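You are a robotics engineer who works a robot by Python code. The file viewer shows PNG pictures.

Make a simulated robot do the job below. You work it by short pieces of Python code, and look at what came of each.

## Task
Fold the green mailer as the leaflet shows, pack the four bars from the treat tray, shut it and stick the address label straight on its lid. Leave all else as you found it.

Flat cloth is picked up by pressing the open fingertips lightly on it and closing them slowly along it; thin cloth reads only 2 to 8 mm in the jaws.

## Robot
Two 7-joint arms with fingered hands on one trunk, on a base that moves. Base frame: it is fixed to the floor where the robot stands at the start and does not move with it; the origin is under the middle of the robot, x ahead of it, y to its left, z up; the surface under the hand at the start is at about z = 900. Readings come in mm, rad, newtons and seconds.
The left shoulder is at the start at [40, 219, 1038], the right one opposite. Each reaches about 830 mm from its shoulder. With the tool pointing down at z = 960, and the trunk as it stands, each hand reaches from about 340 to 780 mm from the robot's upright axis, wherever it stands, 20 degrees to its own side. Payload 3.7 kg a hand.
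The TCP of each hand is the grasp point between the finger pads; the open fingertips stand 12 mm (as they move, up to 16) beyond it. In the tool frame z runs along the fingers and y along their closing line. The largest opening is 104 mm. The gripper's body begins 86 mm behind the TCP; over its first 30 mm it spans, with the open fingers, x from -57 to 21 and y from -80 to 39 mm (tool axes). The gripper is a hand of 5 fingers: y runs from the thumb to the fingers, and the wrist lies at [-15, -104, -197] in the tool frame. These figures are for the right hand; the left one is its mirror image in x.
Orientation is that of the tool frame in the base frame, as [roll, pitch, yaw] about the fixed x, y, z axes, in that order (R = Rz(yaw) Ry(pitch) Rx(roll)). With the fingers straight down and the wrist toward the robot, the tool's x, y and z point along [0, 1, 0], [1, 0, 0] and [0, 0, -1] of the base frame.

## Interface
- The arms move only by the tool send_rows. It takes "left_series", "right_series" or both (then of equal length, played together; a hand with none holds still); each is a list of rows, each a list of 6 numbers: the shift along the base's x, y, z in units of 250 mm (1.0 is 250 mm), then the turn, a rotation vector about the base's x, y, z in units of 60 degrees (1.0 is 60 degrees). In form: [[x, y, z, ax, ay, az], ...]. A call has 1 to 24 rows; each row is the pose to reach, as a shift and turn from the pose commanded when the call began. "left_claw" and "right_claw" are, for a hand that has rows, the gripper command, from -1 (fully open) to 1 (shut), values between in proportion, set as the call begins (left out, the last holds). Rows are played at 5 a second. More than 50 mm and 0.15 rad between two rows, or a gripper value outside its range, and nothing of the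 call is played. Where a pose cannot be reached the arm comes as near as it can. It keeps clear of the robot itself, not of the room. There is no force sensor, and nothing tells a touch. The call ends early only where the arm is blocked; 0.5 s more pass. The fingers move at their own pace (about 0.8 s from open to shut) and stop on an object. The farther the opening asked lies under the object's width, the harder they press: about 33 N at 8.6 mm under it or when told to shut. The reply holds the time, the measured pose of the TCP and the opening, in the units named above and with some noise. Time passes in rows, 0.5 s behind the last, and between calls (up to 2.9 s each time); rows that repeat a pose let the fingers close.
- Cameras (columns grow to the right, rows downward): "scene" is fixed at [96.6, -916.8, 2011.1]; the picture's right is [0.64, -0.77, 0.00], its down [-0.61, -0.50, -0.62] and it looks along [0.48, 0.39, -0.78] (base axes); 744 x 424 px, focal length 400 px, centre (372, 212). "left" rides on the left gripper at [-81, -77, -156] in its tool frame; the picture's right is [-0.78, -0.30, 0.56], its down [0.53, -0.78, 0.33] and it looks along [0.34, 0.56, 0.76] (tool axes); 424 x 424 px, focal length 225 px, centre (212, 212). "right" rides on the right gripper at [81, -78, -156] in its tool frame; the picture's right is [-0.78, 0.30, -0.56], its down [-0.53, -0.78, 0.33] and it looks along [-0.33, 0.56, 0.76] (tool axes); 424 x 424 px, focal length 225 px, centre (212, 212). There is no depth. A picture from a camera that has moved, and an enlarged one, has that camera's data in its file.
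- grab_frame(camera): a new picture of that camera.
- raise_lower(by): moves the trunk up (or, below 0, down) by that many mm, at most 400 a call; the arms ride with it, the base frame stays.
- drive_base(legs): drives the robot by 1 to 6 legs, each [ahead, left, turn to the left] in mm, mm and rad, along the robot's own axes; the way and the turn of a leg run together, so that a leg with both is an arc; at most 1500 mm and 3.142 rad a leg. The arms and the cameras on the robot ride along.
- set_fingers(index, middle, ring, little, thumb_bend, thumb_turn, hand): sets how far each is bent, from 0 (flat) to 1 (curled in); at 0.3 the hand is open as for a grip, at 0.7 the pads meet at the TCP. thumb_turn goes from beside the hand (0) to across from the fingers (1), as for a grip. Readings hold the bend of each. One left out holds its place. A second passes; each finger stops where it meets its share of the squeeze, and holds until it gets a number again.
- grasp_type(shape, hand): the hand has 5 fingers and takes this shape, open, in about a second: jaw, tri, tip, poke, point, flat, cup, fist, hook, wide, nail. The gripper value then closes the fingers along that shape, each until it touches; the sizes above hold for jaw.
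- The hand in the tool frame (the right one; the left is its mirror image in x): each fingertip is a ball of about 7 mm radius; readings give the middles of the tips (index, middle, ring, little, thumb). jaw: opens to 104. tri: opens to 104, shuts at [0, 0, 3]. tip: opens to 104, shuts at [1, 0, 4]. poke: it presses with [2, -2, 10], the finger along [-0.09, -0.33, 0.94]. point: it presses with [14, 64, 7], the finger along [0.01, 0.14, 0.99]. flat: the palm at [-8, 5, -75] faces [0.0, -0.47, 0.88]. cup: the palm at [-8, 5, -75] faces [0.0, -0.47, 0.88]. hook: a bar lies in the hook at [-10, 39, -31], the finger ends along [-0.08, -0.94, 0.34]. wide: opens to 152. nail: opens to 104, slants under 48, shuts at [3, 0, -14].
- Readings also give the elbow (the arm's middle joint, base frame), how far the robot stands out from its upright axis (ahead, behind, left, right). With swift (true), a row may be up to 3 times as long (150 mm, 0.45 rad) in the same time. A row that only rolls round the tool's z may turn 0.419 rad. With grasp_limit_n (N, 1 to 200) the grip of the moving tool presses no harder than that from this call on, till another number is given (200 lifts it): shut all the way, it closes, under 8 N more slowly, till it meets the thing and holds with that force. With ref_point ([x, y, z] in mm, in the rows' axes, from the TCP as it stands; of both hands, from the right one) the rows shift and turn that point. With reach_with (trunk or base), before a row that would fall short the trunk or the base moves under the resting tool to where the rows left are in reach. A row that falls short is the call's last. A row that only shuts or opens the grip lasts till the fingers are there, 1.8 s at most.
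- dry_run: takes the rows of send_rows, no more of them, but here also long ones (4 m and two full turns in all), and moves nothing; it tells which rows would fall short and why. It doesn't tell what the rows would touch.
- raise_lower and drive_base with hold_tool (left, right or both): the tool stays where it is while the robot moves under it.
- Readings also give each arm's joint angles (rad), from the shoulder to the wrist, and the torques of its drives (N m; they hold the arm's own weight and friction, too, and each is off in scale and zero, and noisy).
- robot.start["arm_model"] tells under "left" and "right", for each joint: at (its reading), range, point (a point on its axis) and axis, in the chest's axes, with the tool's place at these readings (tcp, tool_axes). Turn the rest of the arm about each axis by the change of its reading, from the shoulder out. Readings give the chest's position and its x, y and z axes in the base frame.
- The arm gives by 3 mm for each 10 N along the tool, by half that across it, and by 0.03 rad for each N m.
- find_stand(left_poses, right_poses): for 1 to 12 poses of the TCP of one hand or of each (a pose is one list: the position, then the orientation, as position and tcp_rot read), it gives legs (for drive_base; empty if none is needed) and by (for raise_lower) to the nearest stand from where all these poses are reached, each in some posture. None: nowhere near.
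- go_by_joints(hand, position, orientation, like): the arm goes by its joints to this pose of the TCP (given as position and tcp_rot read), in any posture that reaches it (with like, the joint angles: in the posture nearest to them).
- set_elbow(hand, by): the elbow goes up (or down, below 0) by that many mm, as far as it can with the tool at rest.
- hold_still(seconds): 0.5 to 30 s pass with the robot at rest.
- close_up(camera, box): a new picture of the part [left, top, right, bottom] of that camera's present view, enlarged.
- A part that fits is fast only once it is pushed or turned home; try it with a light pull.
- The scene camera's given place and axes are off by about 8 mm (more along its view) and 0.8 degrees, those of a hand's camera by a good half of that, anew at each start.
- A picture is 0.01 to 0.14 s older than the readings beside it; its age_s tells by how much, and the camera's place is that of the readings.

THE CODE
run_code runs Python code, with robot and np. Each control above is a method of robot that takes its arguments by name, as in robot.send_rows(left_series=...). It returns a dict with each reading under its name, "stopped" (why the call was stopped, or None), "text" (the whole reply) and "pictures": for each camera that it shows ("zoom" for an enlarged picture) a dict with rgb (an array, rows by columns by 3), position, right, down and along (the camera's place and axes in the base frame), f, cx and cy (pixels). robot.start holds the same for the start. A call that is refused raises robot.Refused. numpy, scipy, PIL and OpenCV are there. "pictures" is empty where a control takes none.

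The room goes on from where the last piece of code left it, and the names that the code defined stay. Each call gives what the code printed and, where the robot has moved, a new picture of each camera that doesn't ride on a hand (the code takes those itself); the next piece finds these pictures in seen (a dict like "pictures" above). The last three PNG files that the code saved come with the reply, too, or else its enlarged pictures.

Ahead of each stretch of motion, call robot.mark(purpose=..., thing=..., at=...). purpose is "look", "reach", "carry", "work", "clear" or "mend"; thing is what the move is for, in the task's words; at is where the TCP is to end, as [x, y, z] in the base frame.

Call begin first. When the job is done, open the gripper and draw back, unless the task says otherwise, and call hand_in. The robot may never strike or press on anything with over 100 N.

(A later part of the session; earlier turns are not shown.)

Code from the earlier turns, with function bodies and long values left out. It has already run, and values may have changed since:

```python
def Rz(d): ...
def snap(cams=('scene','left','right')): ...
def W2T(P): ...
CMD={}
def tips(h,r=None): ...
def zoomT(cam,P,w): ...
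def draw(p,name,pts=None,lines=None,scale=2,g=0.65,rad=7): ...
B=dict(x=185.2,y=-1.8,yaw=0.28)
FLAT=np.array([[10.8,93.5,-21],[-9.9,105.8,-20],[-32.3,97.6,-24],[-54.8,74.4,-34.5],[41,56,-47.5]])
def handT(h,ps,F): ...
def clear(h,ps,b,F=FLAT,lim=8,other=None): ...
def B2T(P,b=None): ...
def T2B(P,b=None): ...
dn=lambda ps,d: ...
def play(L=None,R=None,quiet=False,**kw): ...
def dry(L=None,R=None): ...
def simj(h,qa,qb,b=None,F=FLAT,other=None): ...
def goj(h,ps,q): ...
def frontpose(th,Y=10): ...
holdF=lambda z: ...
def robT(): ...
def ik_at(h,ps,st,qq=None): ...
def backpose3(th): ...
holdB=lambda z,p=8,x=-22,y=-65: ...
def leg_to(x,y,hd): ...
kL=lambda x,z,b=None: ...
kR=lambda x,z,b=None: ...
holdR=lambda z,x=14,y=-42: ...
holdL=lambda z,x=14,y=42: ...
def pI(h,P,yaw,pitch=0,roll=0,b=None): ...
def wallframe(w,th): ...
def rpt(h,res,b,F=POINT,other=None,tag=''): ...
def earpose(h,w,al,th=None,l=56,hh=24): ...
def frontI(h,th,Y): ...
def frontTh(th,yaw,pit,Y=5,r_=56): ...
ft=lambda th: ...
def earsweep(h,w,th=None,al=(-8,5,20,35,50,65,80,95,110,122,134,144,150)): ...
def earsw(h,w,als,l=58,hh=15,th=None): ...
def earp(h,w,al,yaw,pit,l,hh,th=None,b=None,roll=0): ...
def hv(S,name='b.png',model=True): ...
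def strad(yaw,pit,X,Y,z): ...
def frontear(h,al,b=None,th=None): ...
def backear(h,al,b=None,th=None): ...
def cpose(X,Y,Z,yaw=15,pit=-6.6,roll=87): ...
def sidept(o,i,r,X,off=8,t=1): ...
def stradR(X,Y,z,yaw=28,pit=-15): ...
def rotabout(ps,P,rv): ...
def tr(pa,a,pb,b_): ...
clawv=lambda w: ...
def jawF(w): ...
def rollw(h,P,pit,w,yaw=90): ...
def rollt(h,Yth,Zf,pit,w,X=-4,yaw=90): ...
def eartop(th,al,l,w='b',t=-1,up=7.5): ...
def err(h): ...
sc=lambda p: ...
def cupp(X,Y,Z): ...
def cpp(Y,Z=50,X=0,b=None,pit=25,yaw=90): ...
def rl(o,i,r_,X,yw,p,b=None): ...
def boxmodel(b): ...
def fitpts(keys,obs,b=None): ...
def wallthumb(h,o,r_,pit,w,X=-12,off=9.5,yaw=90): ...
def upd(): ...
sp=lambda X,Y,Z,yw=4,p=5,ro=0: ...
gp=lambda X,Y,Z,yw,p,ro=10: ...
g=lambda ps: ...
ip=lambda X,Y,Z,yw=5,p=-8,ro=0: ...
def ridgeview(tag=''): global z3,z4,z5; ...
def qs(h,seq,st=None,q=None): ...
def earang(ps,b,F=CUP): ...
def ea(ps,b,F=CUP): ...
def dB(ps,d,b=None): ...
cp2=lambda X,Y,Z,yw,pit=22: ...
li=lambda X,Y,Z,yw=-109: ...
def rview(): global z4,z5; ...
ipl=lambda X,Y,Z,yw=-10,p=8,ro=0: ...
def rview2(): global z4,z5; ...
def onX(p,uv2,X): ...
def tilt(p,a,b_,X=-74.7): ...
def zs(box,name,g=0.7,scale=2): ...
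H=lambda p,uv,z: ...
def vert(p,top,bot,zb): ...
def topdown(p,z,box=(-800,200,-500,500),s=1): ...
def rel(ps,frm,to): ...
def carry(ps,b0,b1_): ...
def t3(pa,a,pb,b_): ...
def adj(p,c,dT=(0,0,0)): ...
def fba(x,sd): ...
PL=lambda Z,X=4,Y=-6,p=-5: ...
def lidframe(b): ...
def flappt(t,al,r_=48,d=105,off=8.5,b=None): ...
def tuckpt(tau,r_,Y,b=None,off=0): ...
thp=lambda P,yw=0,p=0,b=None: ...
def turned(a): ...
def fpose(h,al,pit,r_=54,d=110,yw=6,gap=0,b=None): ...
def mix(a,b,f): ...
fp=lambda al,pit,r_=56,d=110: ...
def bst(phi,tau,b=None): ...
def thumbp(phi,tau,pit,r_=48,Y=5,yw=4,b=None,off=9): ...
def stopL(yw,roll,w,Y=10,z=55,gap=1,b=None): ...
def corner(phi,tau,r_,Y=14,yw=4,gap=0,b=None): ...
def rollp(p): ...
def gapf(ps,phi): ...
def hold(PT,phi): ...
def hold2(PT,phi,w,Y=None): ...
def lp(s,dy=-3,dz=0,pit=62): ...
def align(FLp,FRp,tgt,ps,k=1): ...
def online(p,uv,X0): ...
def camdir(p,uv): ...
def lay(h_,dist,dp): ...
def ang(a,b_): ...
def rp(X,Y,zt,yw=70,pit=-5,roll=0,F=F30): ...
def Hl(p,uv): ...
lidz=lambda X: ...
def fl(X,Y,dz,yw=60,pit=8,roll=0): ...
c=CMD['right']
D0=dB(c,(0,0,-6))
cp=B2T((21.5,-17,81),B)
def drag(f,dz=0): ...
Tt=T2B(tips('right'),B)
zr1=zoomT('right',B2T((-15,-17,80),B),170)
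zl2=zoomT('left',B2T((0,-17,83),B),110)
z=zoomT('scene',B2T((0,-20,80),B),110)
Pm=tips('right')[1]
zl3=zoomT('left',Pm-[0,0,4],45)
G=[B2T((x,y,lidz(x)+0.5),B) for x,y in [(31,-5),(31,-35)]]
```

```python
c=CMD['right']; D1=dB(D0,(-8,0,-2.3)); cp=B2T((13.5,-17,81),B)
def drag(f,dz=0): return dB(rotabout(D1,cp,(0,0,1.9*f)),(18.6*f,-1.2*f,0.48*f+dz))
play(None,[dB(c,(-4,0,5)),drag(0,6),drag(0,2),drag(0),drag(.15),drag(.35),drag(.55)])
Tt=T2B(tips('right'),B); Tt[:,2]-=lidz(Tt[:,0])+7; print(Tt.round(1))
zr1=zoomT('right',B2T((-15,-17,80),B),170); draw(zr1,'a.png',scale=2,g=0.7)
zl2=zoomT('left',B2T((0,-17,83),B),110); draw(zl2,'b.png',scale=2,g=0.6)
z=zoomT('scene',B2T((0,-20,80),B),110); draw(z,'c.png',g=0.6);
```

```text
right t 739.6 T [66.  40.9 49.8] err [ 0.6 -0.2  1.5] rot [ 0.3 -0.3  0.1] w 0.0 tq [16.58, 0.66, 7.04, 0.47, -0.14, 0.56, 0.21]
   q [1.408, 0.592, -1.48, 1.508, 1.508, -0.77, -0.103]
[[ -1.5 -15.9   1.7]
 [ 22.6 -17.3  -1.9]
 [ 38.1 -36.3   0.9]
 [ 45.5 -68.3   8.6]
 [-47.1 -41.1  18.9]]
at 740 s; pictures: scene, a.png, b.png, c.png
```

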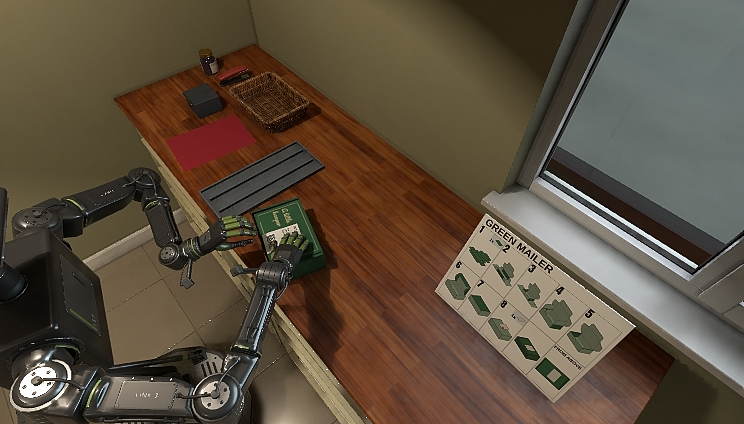

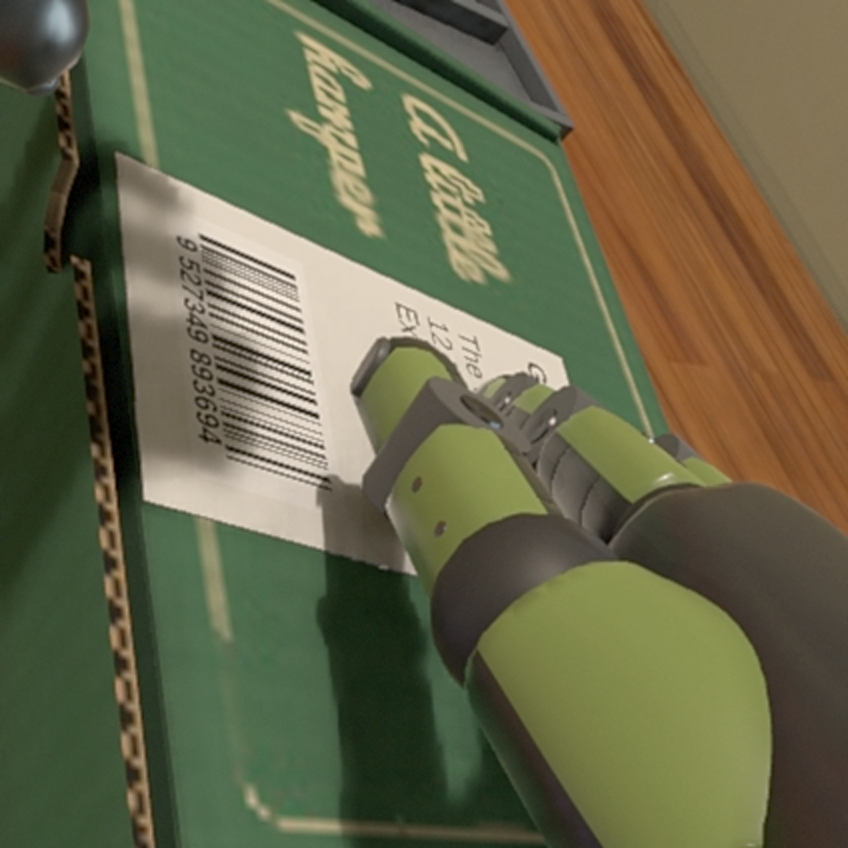

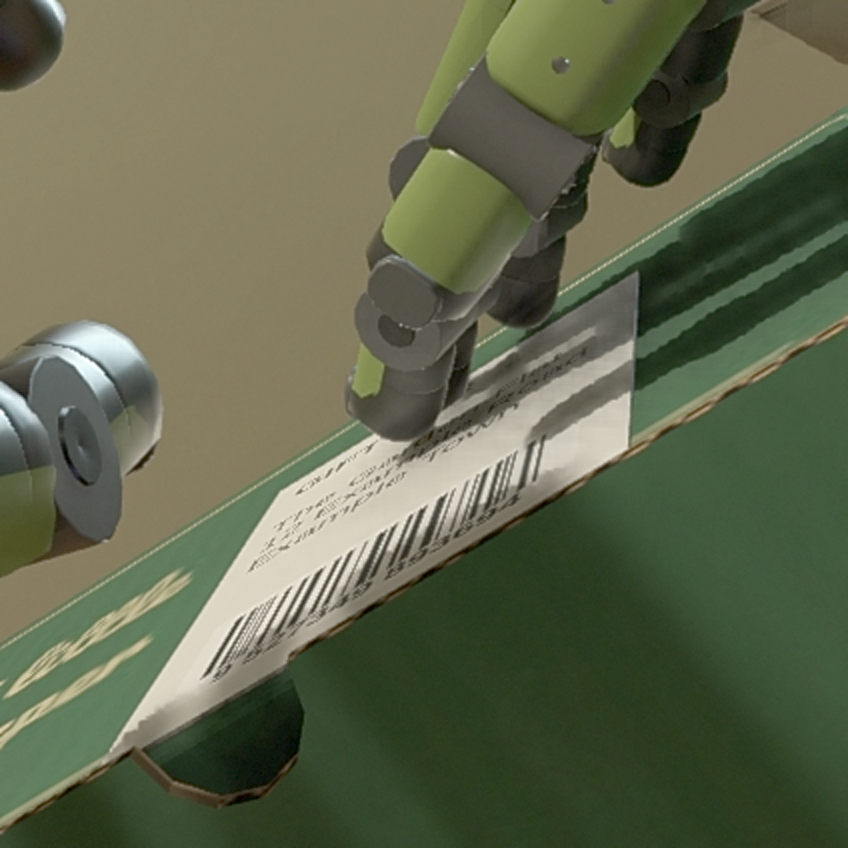

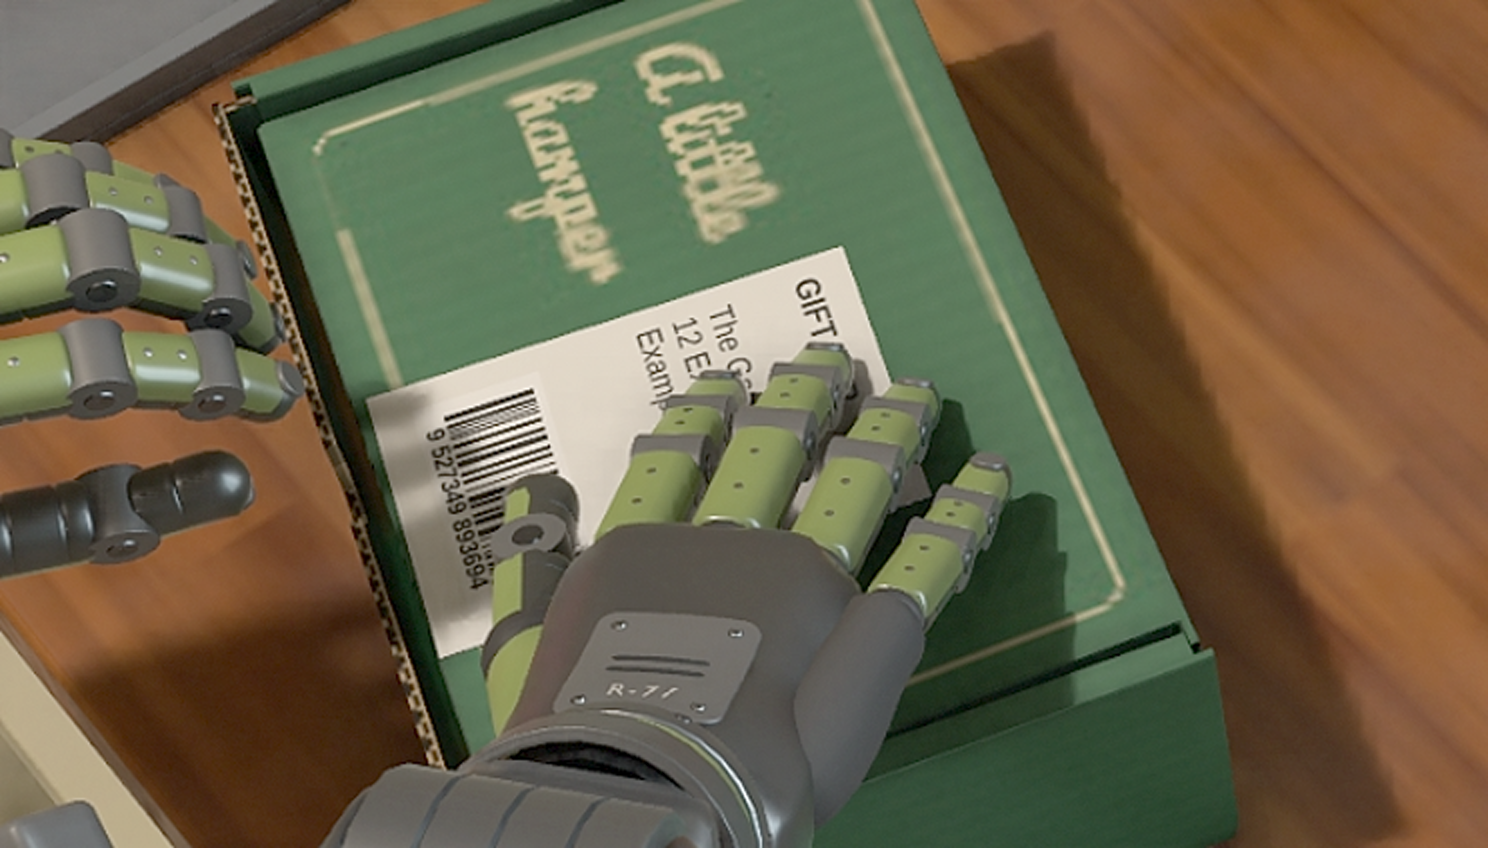

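```python
za=zoomT('right',B2T((-79,-22,78),B),110); draw(za,'a.png',scale=2,g=0.6)
zb=zoomT('scene',B2T((-72,-18,78),B),62); draw(zb,'b.png',scale=2,g=0.6)
zc=zoomT('left',B2T((-79,-18,78),B),130); draw(zc,'c.png',scale=2,g=0.5);
```

```text
at 740 s; pictures: a.png, b.png, c.png
```

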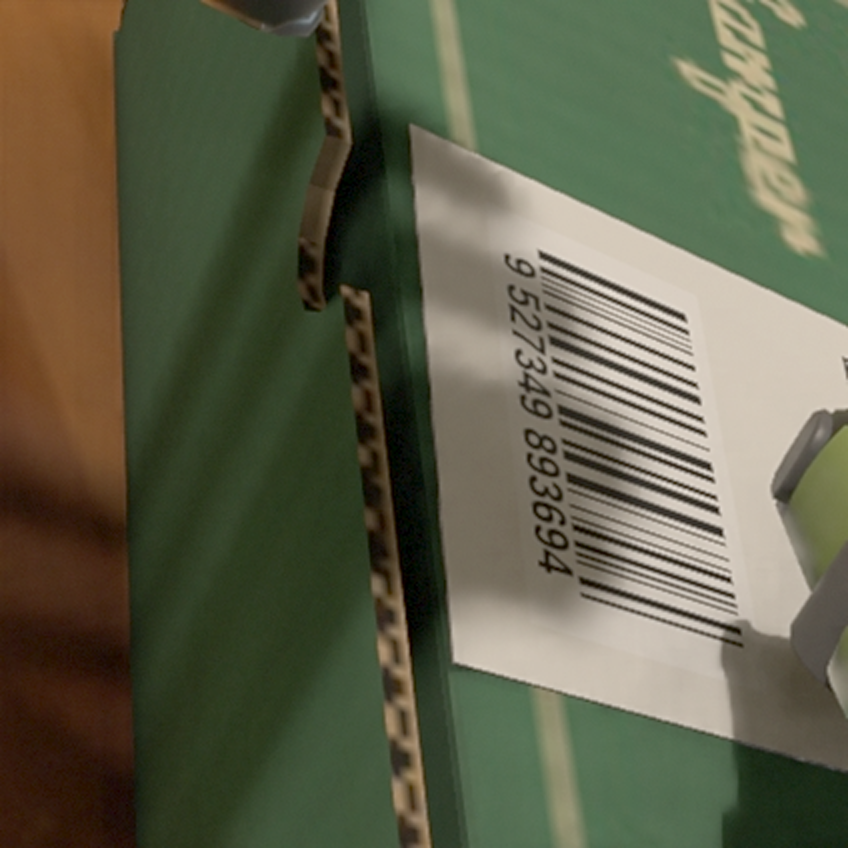

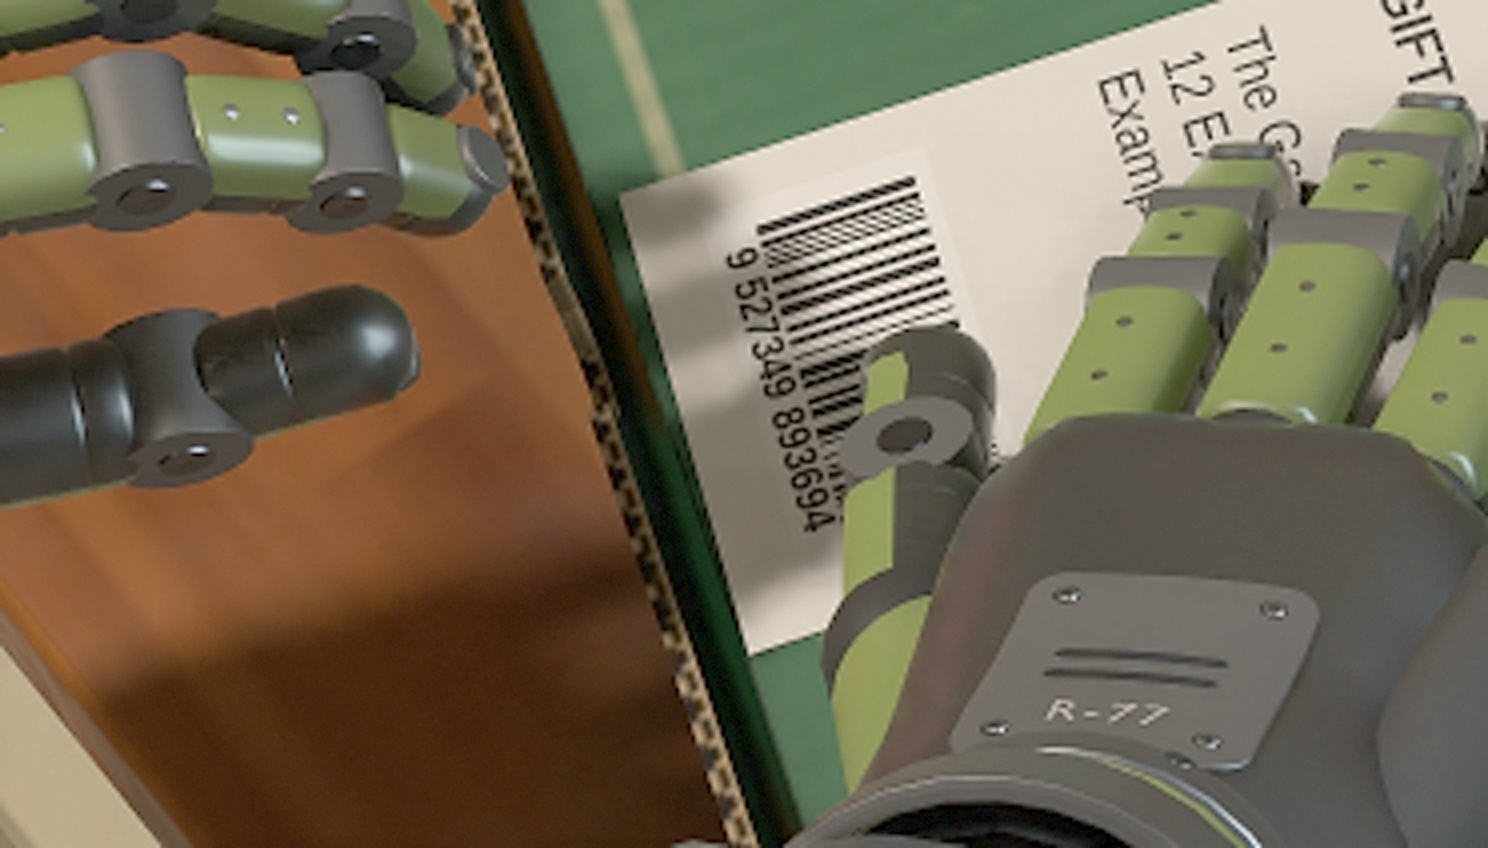

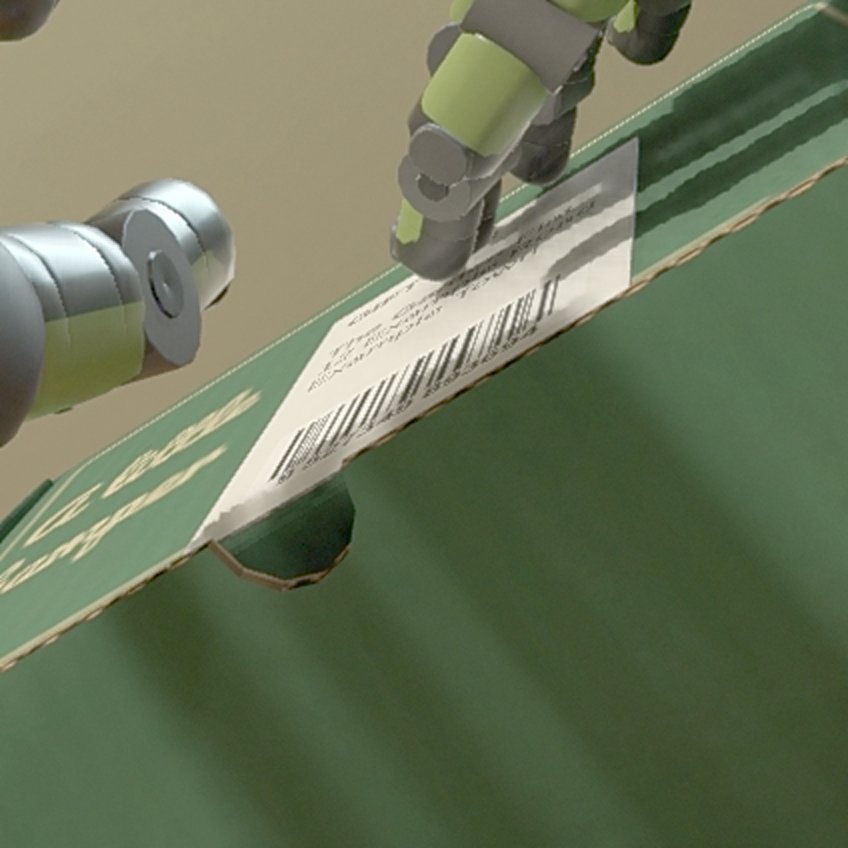

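```python
for nm,a,b_ in [('notchR',(358,289),(343,462)),('notchL',(339,137),(212,542))]: 
    X,e=t3(za,a,zc,b_); print(nm,T2B(X,B).round(1),e)
for nm,a,b_ in [('NL',(410,123),(619,196)),('NR',(453,662),(750,656)),('notchR',(358,289),(604,440))]:
    X,e=t3(za,a,zb,b_); print(nm,T2B(X,B).round(1),e)
for nm,uv in [('NL',(410,123)),('NR',(453,662)),('fold top',(468,845)),('fold top',(365,20)),('border',(545,700)),('border',(462,140))]: print(nm,Hl(za,uv).round(1))
print([T2B(H(za,uv,79.5),B).round(1) for uv in [(370,290),(343,288),(430,845),(400,845)]])
```

```text
notchR [-86.1  -8.2  80.2] [0.4, 0.4]
notchL [-86.5  13.5  80.2] [0.1, 0.1]
NL [-77.1  21.7  80. ] [0.2, 0.2]
NR [-80.6 -53.7  80.3] [0.2, 0.2]
notchR [-89.5 -17.8  86.2] [1.2, 1.2]
NL [-75.3  25.4  77.3]
NR [-78.7 -51.   77.3]
fold top [-79.5 -71.3  77.2]
fold top [-79.5  40.4  77.2]
border [-68.8 -52.9  77.5]
border [-68.5  26.4  77.5]
[array([-84.4,  -7.4,  79.5]), array([-87.5,  -8.7,  79.5]), array([-84.8, -73.6,  79.5]), array([-87.8, -74.1,  79.5])]
at 740 s; pictures: none, as the robot has not moved
```

```python
c=CMD['right']; l0=CMD['left']
LA=dB(rotabout(l0,W2T(l0[0]),Rz(B['yaw'])@[0,10,-12]),(-10,125,55))
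ed=lambda X,dz,Y=-17.5:fl(X,Y,dz,yw=58,pit=2)
R=[dB(c,(-3,0,10)),mix(dB(c,(0,0,16)),ed(-82,14),.3),mix(dB(c,(0,0,16)),ed(-82,14),.65),ed(-82.5,12),ed(-82.5,3),ed(-82.5,-1.5)]
L=[mix(l0,LA,f) for f in (.3,.6,.85,1,1,1)]
for l,r_ in zip(L,R): print(clear('right',r_,B,FLAT,lim=4,other=(l,jawF(28))),clear('left',l,B,jawF(28),lim=15))
print(T2B(W2T(FLAT@R[-1][1].T+R[-1][0]),B).round(1).tolist())
dry(L,R+[ed(-64,-3.8)])
```

```text
{} {}
{} {}
{} {}
{} {}
{'f': ('middle', 0.5)} {}
{'f': ('middle', -3.5), 'lid': ('middle', 1.8), 't': ('middle', 1.8)} {}
[[-106.6, -17.0, 83.2], [-82.5, -17.5, 82.7], [-67.9, -36.4, 86.4], [-61.3, -68.3, 96.0], [-152.5, -33.5, 108.4]]
every row is in reach
at 740 s; pictures: scene
```

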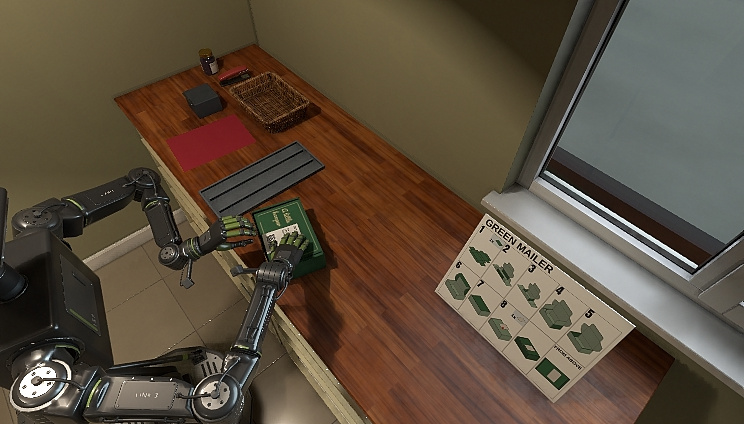

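```python
ed=lambda X,dz,Y=-17.5:fl(X,Y,dz,yw=58,pit=-8,roll=3)
c2=dB(c,(0,0,16))
R=[dB(c,(-3,0,10)),mix(c2,ed(-82,14),.3),mix(c2,ed(-82,14),.65),ed(-82.5,12),ed(-82.5,3),ed(-82.5,-0.5),ed(-80.5,-2.5),ed(-77,-3.5),ed(-73,-3.5)]
print(T2B(W2T(FLAT@R[-1][1].T+R[-1][0]),B).round(1).tolist())
if dry(L,R):
    robot.mark(purpose='mend',thing='address label (nudge it back from the lid\'s edge)',at=ed(-64,-3.5)[0].round().tolist())
    play(L,R)
    Tt=T2B(tips('right'),B); Tt[:,2]-=lidz(Tt[:,0])+7; print(Tt.round(1))
    zr1=zoomT('right',B2T((-45,-17,80),B),190); draw(zr1,'a.png',scale=2,g=0.7)
    zl2=zoomT('left',B2T((-45,-17,80),B),130); draw(zl2,'b.png',scale=2,g=0.6)
    z=zoomT('scene',B2T((0,-20,80),B),110); draw(z,'c.png',g=0.6)
```

```text
[[-96.8, -16.7, 84.7], [-73.0, -17.5, 80.9], [-57.9, -36.0, 84.8], [-49.9, -66.6, 97.3], [-138.8, -29.6, 117.7]]
every row is in reach
left t 741.9 T [ 50.5 269.1 191.3] err [ 0.9  1.6 -0.6] rot [-0.1  0.   0.4] w 29.5 tq [8.28, 1.18, 5.88, 1.56, -0.6, 0.32, 0.07]
   q [1.395, 1.286, -1.665, 2.32, 2.585, 0.696, -1.239]
right t 741.9 T [-32.8  72.3  77.5] err [0.9 1.6 1.1] rot [ 0.  -0.5  0.2] w 0.0 tq [15.08, 0.85, 6.98, -0.09, -0.19, 0.54, 0.05]
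   q [1.576, 0.583, -1.555, 1.792, 1.464, -1.086, 0.326]
[[ -96.   -11.3    5.5]
 [ -73.   -14.7   -1.6]
 [ -57.7  -33.8    2.3]
 [ -48.6  -62.7   15.8]
 [-138.6  -29.2   35.5]]
at 742 s; pictures: scene, a.png, b.png, c.png
```

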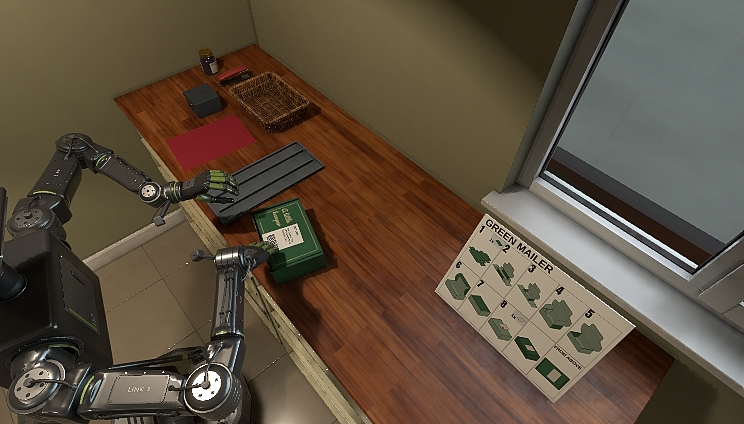

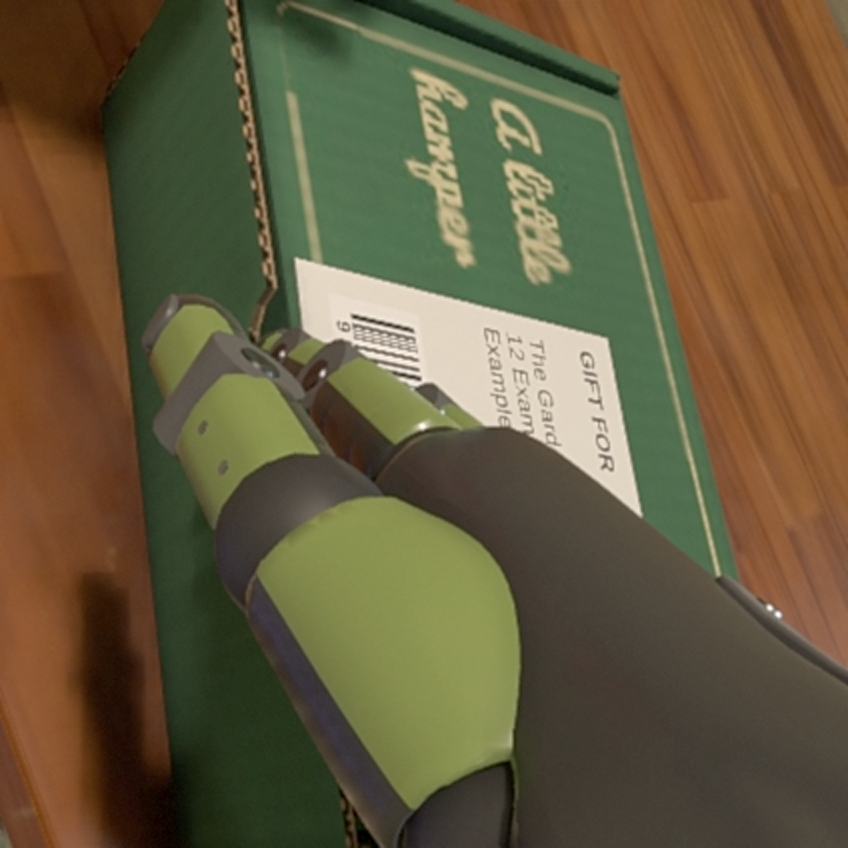

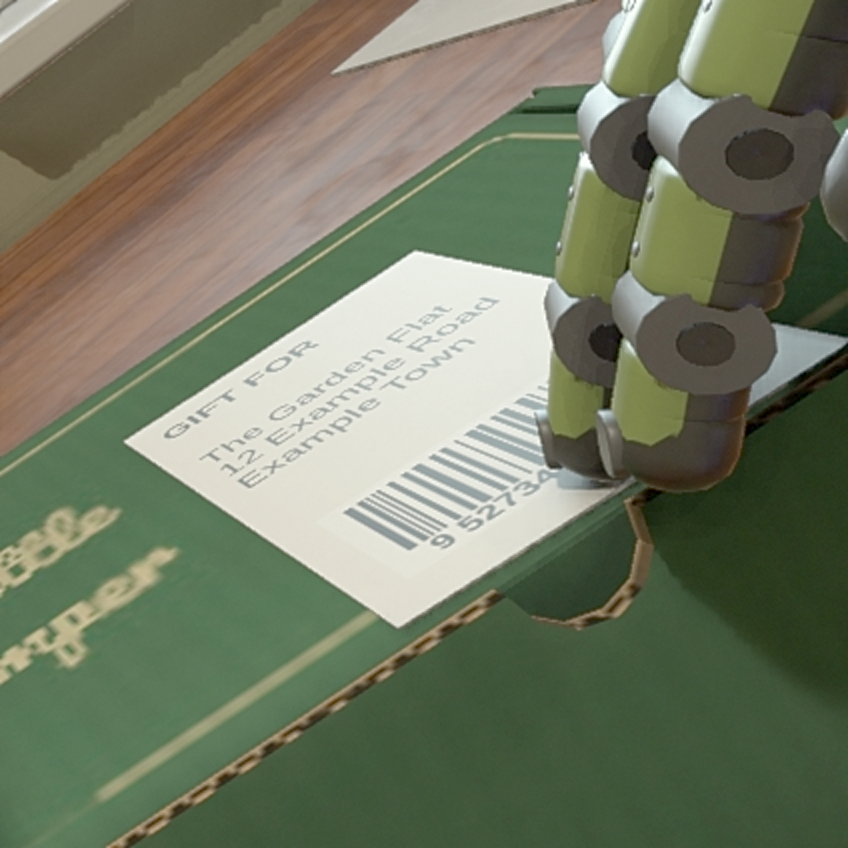

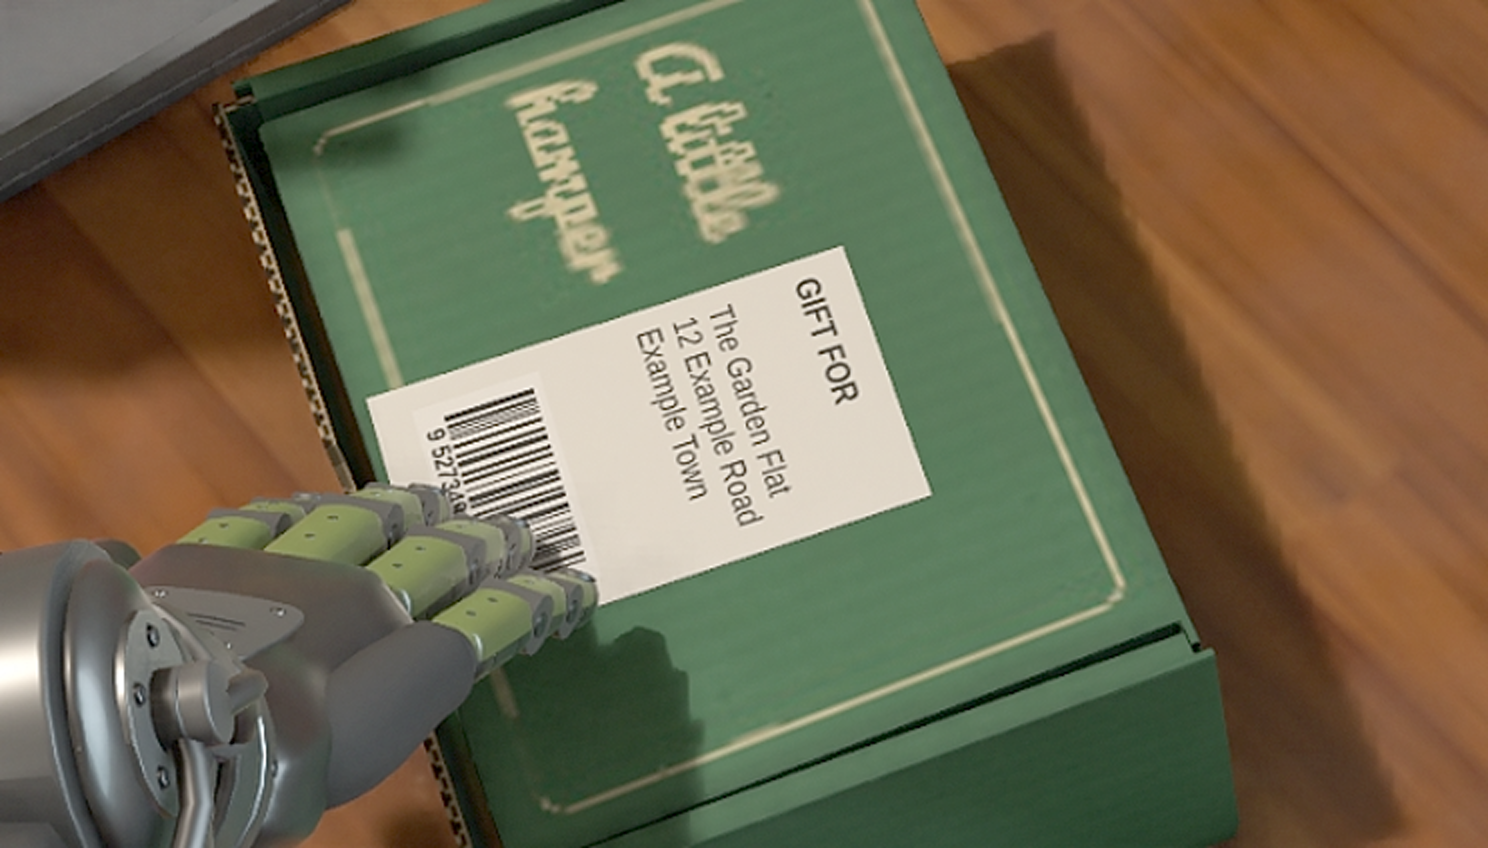

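```python
pr=lambda X,Y,dz,pit=23:fl(X,Y,dz,yw=58,pit=pit,roll=0)
STN=[(-45,-15),(-46,15),(31,13),(30,-13),(16,-28),(-2,-46),(-47,-45)]
c=CMD['right']
R=[dB(c,(2,0,10))]+[mix(dB(c,(2,0,10)),pr(*STN[0],8),f) for f in (.25,.5,.75,1)]
prev=None
for X,Y in STN:
    if prev is not None:
        n=int(np.ceil(np.hypot(X-prev[0],Y-prev[1])/45))
        R+=[pr(*prev,4)]+[pr(prev[0]+(X-prev[0])*i/n,prev[1]+(Y-prev[1])*i/n,5) for i in range(1,n+1)]
    R+=[pr(X,Y,-8),pr(X,Y,-8.5)]; prev=(X,Y)
print(len(R))
for X,Y in STN: print(X,Y,clear('right',pr(X,Y,0),B,FLAT,lim=9,other=(CMD['left'],jawF(28))))
C,Rd,tg=handT('right',pr(-45,-15,0),FLAT); Cb=T2B(C,B)
for nm in set(tg): m=tg==nm; print(nm,round((Cb[m,2]-Rd[m]-lidz(Cb[m,0])).min(),1),end='; ')
dry(None,R)
```

```text
33
-45 -15 {'f': ('index', 1.7), 'lid': ('index', -3.0), 't': ('index', -0.4)}
-46 15 {'f': ('index', 1.2), 'lid': ('index', -3.0), 't': ('index', -0.8)}
31 13 {'lid': ('index', -2.8), 'ir': ('thumb', 8.0)}
30 -13 {'efr': ('thumb', 7.2), 'lid': ('index', -2.8), 'dr': ('thumb', 8.2), 'or': ('thumb', 5.2), 'ir': ('thumb', 4.9)}
16 -28 {'f': ('thumb', 6.7), 'efr': ('thumb', 6.4), 'lid': ('index', -2.8), 'dr': ('thumb', 8.8), 't': ('thumb', 7.2), 'or': ('thumb', 4.1), 'ir': ('thumb', 3.8)}
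-2 -46 {'f': ('thumb', 4.4), 'efr': ('thumb', 6.5), 'lid': ('index', -2.9), 'dr': ('little', 5.3), 't': ('thumb', 7.0), 'or': ('thumb', 6.6), 'ir': ('little', 4.8)}
-47 -45 {'f': ('index', 0.6), 'efr': ('little', 7.5), 'lid': ('index', -3.0), 'dr': ('little', 5.6), 't': ('index', -1.2), 'or': ('little', 6.3), 'ir': ('little', 4.2)}
ringT 0.1; wrist 33.5; flange 17.4; indexT -3.3; little 0.6; littleT 0.6; index -3.3; cam 52.5; palm 22.2; middle -0.0; thumb 6.8; thumbT 7.3; ring 0.1; middleT -0.0; every row is in reach
at 742 s; pictures: scene
```

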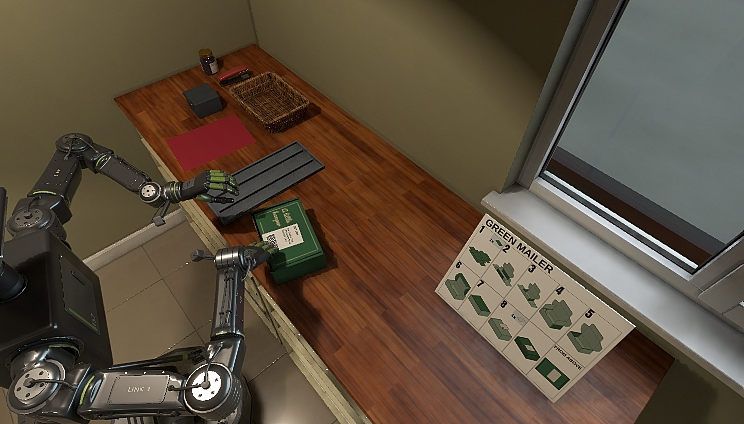

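```python
pr=lambda X,Y,dz,pit=20:fl(X,Y,dz,yw=58,pit=pit,roll=0)
R=[dB(c,(2,0,10))]+[mix(dB(c,(2,0,10)),pr(*STN[0],7),f) for f in (.25,.5,.75,1)]+[pr(*STN[0],-3),pr(*STN[0],-8.5)]
robot.mark(purpose='work',thing='address label (press it down)',at=R[-1][0].round().tolist())
play(None,R)
Tt=T2B(tips('right'),B); Tt[:,2]-=lidz(Tt[:,0])+7; print(Tt.round(1))
zl2=zoomT('left',B2T((-35,-17,80),B),150); draw(zl2,'b.png',scale=2,g=0.6)
z=zoomT('scene',B2T((0,-20,80),B),110); draw(z,'c.png',g=0.6);
```

```text
right t 743.8 T [ 7.2 74.8 26.3] err [1.5 1.  4.7] rot [ 0.7 -1.  -0.1] w 0.0 tq [11.16, 1.27, 4.8, 1.23, -0.13, 0.15, 0.07]
   q [1.236, 0.752, -1.499, 1.878, 0.935, -0.515, 0.417]
[[ -68.6  -11.7   -0.8]
 [ -43.   -14.5   -2.3]
 [ -30.5  -34.4    0. ]
 [ -24.2  -66.8    2.2]
 [-116.9  -36.3    6.4]]
at 744 s; pictures: scene, b.png, c.png
```

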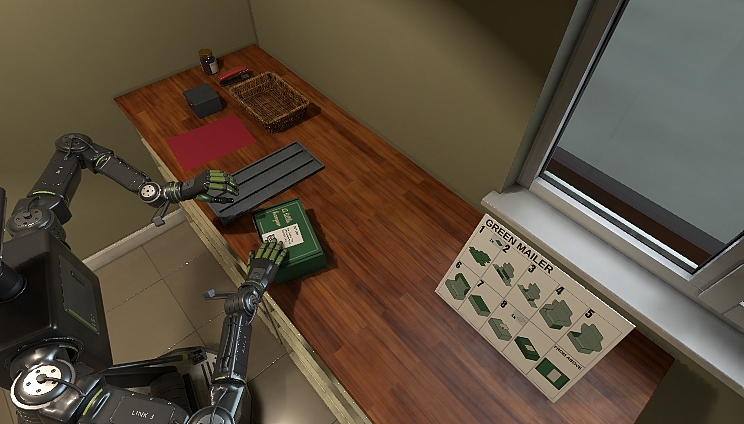

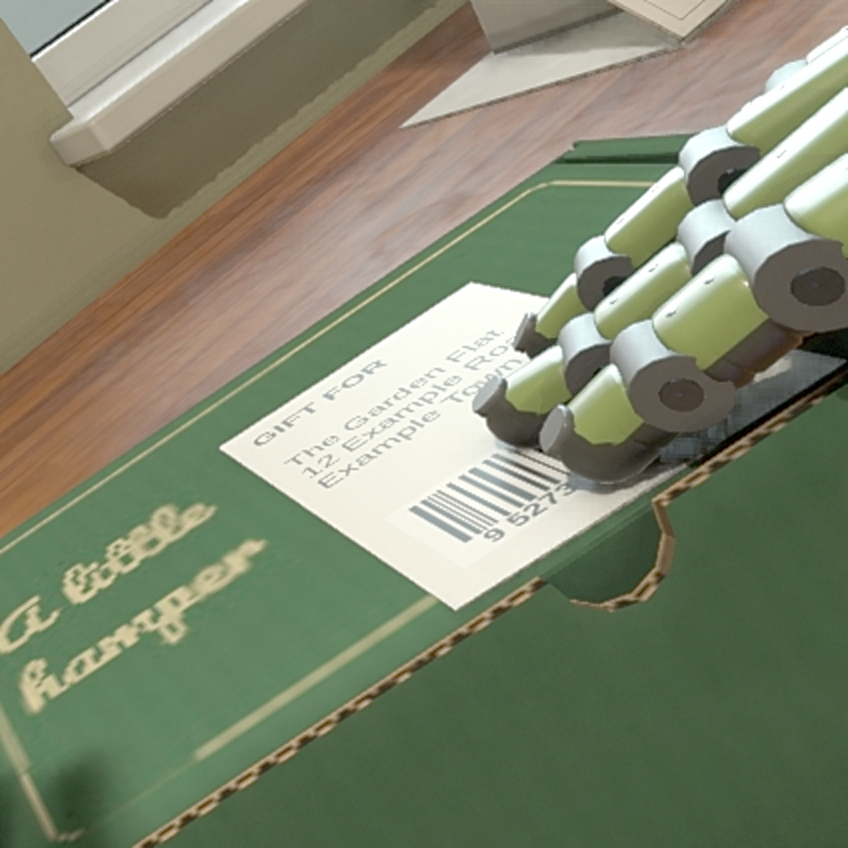

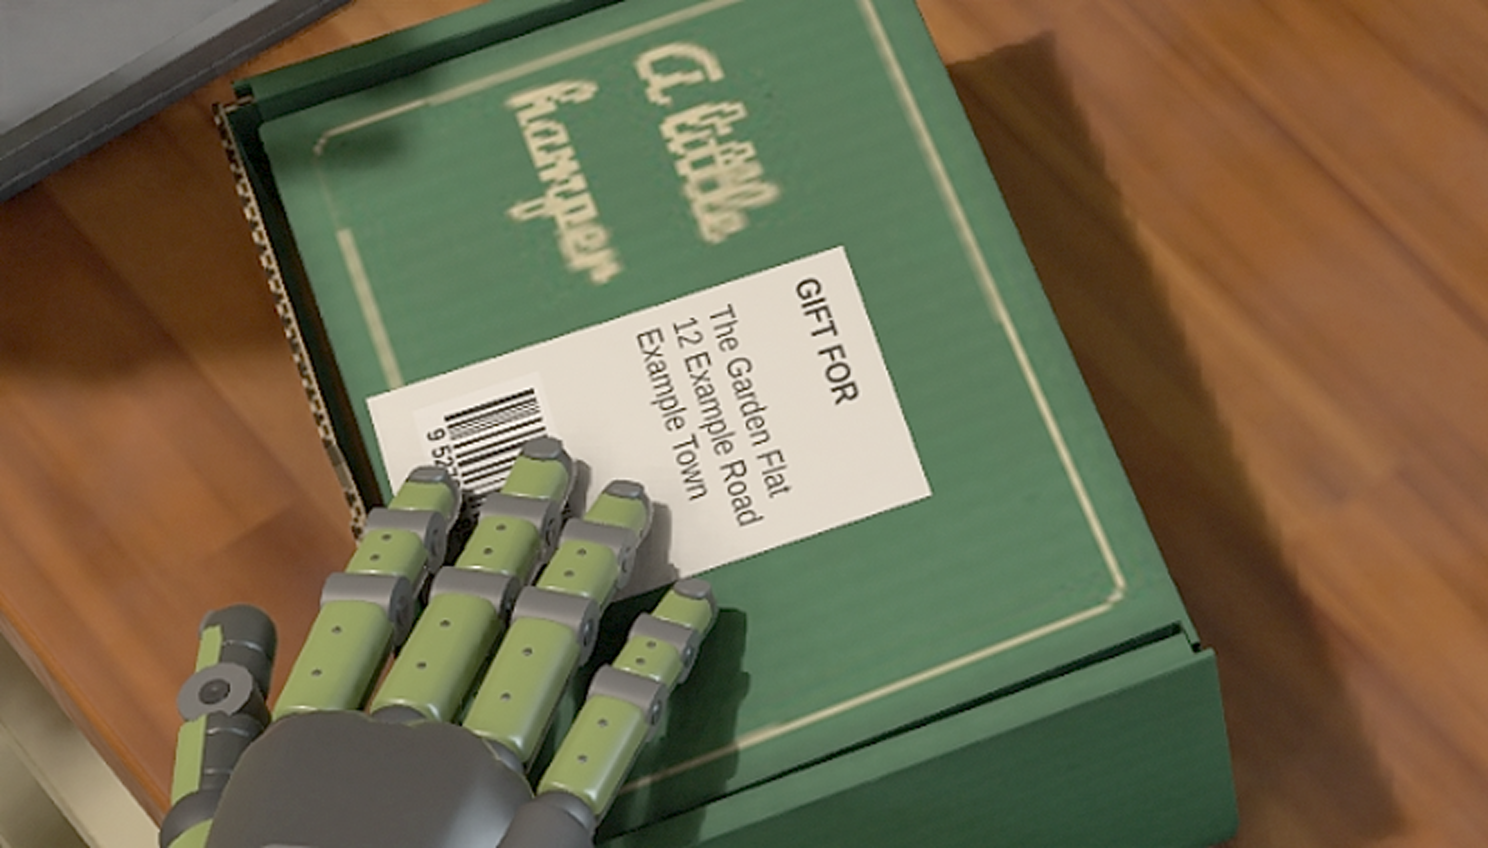

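```python
pr=lambda X,Y,dz:fl(X,Y,dz,yw=58,pit=20,roll=-3.5)
STN=[(-45,-15),(-44.5,12),(28.5,10),(28,-18),(27,-47),(-46,-45.5)]
R=[pr(*STN[0],-12)]; prev=STN[0]
for X,Y in STN[1:]:
    n=int(np.ceil(np.hypot(X-prev[0],Y-prev[1])/45))
    R+=[pr(*prev,4)]+[pr(prev[0]+(X-prev[0])*i/n,prev[1]+(Y-prev[1])*i/n,6) for i in range(1,n+1)]+[pr(X,Y,-9),pr(X,Y,-13)]; prev=(X,Y)
print(len(R))
if dry(None,R):
    robot.mark(purpose='work',thing='address label (press it down all over)',at=R[-1][0].round().tolist())
    play(None,R)
    Tt=T2B(tips('right'),B); Tt[:,2]-=lidz(Tt[:,0])+7; print(Tt.round(1))
    zl2=zoomT('left',B2T((-35,-17,80),B),150); draw(zl2,'b.png',scale=2,g=0.6)
    z=zoomT('scene',B2T((0,-20,80),B),110); draw(z,'c.png',g=0.6)
```

```text
23
every row is in reach
right t 748.9 T [-3.4 44.3 23.2] err [-0.3  0.1  6.6] rot [ 0.7 -1.3  0. ] w 0.0 tq [9.49, 1.59, 3.24, 0.67, -0.12, -0.35, -0.11]
   q [1.241, 0.84, -1.522, 1.943, 0.848, -0.501, 0.456]
[[ -70.3  -43.2   -3.5]
 [ -45.4  -46.6   -3.7]
 [ -33.2  -66.2   -1.6]
 [ -28.4  -99.     2.8]
 [-120.4  -66.6    1. ]]
at 749 s; pictures: scene, b.png, c.png
```

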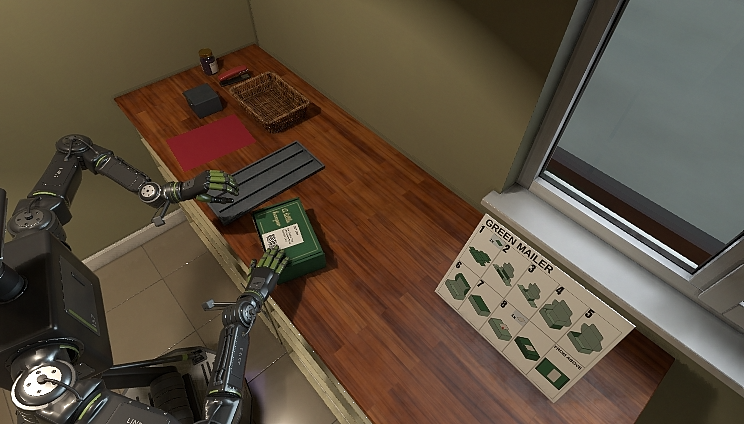

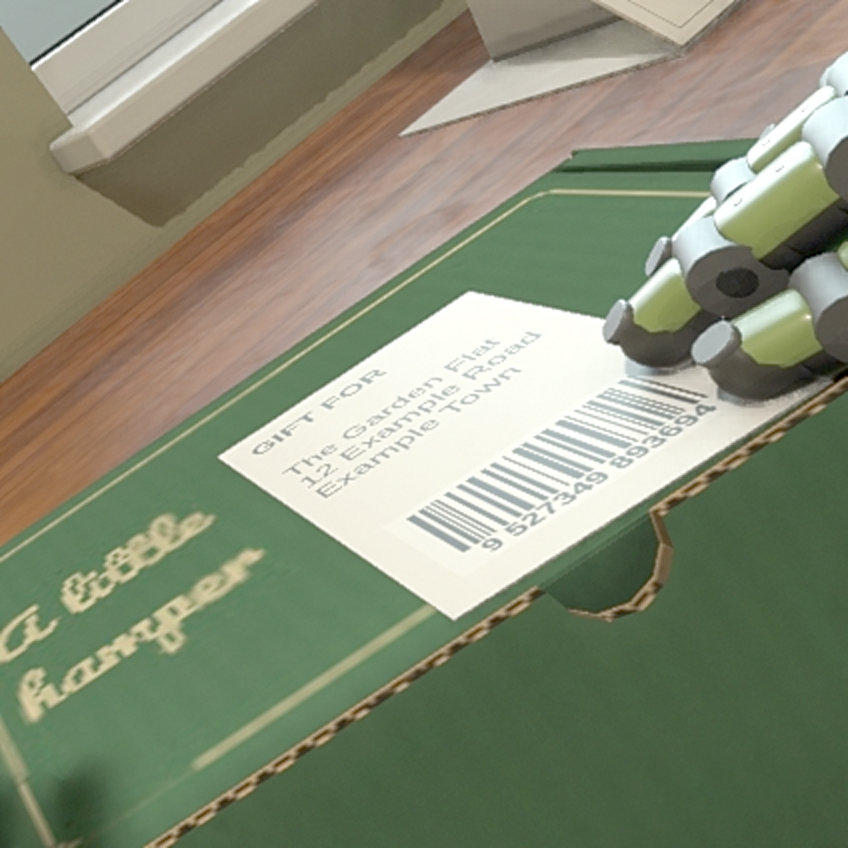

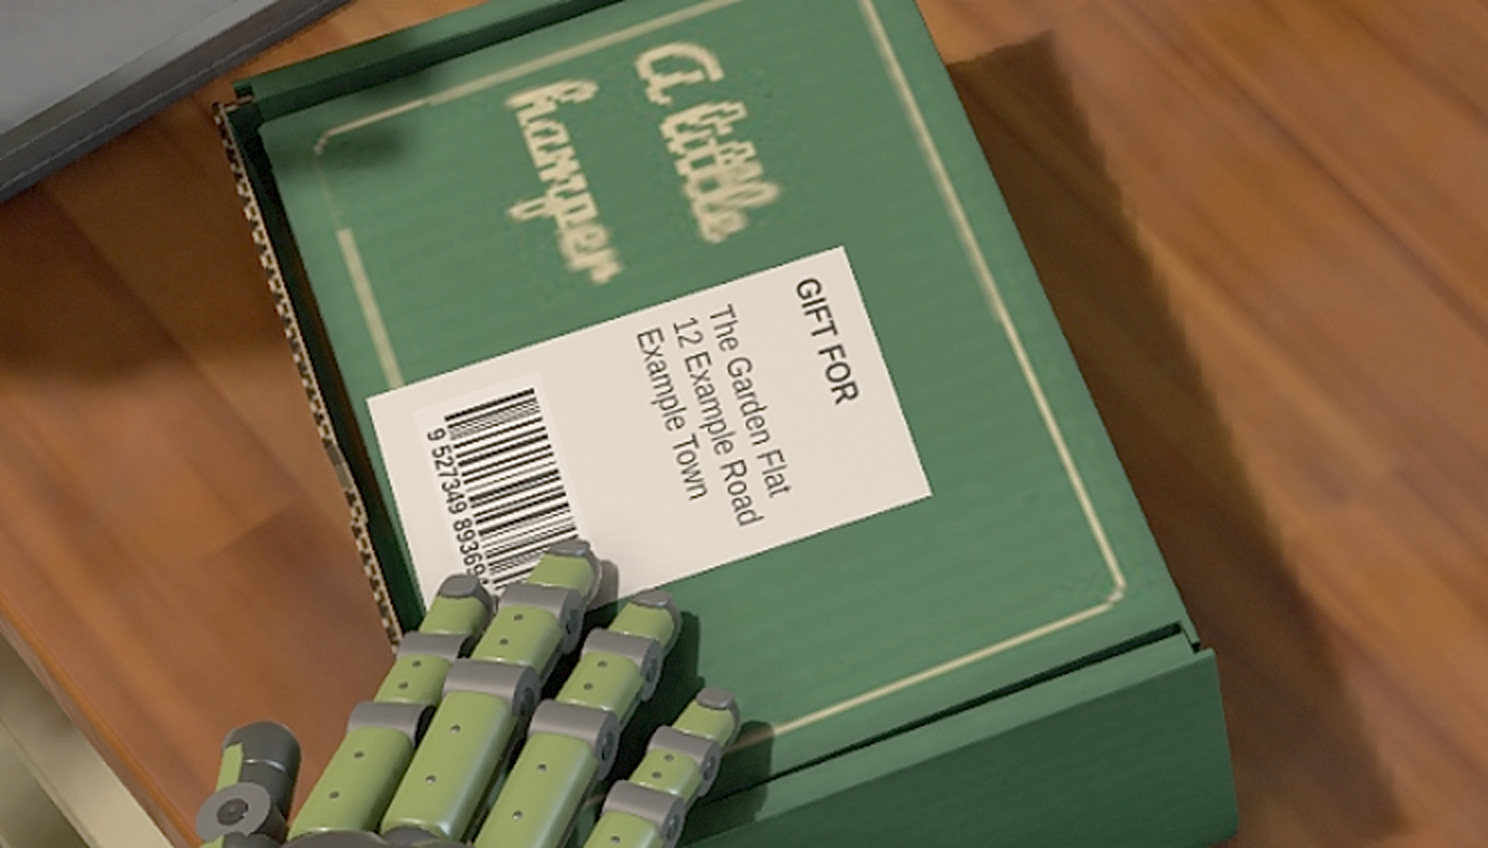

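```python
p0=pr(-46,-45.5,12)
print('R now',W2T(CMD['right'][0]),'p0',W2T(p0[0]))
print('L now',W2T(CMD['left'][0]))
r1=dn(p0,(-5,-5,35)); r2=dn(p0,(-40,-40,95)); r3=dn(p0,(-70,-80,140))
Rr=[p0]+[r1]+[mix(r1,r2,.5),r2]+[mix(r2,r3,.5),r3]
l0=CMD['left']; l1=dn(l0,(-70,30,30))
Ll=[mix(l0,l1,(i+1)/len(Rr)) for i in range(len(Rr))]
prev=CMD['right']
for ps in Rr:
    print(W2T(ps[0]).round(0),round(np.linalg.norm(ps[0]-prev[0]),1),clear('right',ps,B,FLAT,15)); prev=ps
for ps in Ll: print(W2T(ps[0]).round(0))
dry(Ll,Rr)
s=snap(('scene',))
from PIL import Image
Image.fromarray(s['scene']['rgb']).resize((1488,848),Image.LANCZOS).save('now_scene.png')
```

```text
R now [-3.18 44.17 16.59] p0 [-3.18 44.17 41.59]
L now [ 49.58 267.58 191.94]
[-3. 44. 42.] 25.0 {'f': ('index', 11.6), 'lid': ('index', 8.4), 't': ('index', 9.5)}
[-8. 39. 77.] 35.7 {}
[-26.  22. 107.] 38.9 {}
[-43.   4. 137.] 38.9 {}
[-58. -16. 159.] 33.6 {}
[-73. -36. 182.] 33.6 {}
[ 38. 273. 197.]
[ 26. 278. 202.]
[ 15. 283. 207.]
[  3. 288. 212.]
[ -9. 293. 217.]
[-20. 298. 222.]
left hand would fall short: row 5, 6 (row 5: joint 4 at its end (1 is at the shoulder); short by 8.0 mm and 0.0 rad; the last pose is in reach with the trunk moved by -150.0 mm; with reach_with the robot looks for a place from which the rows are in reach)
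at 749 s; pictures: scene, now_scene.png
```

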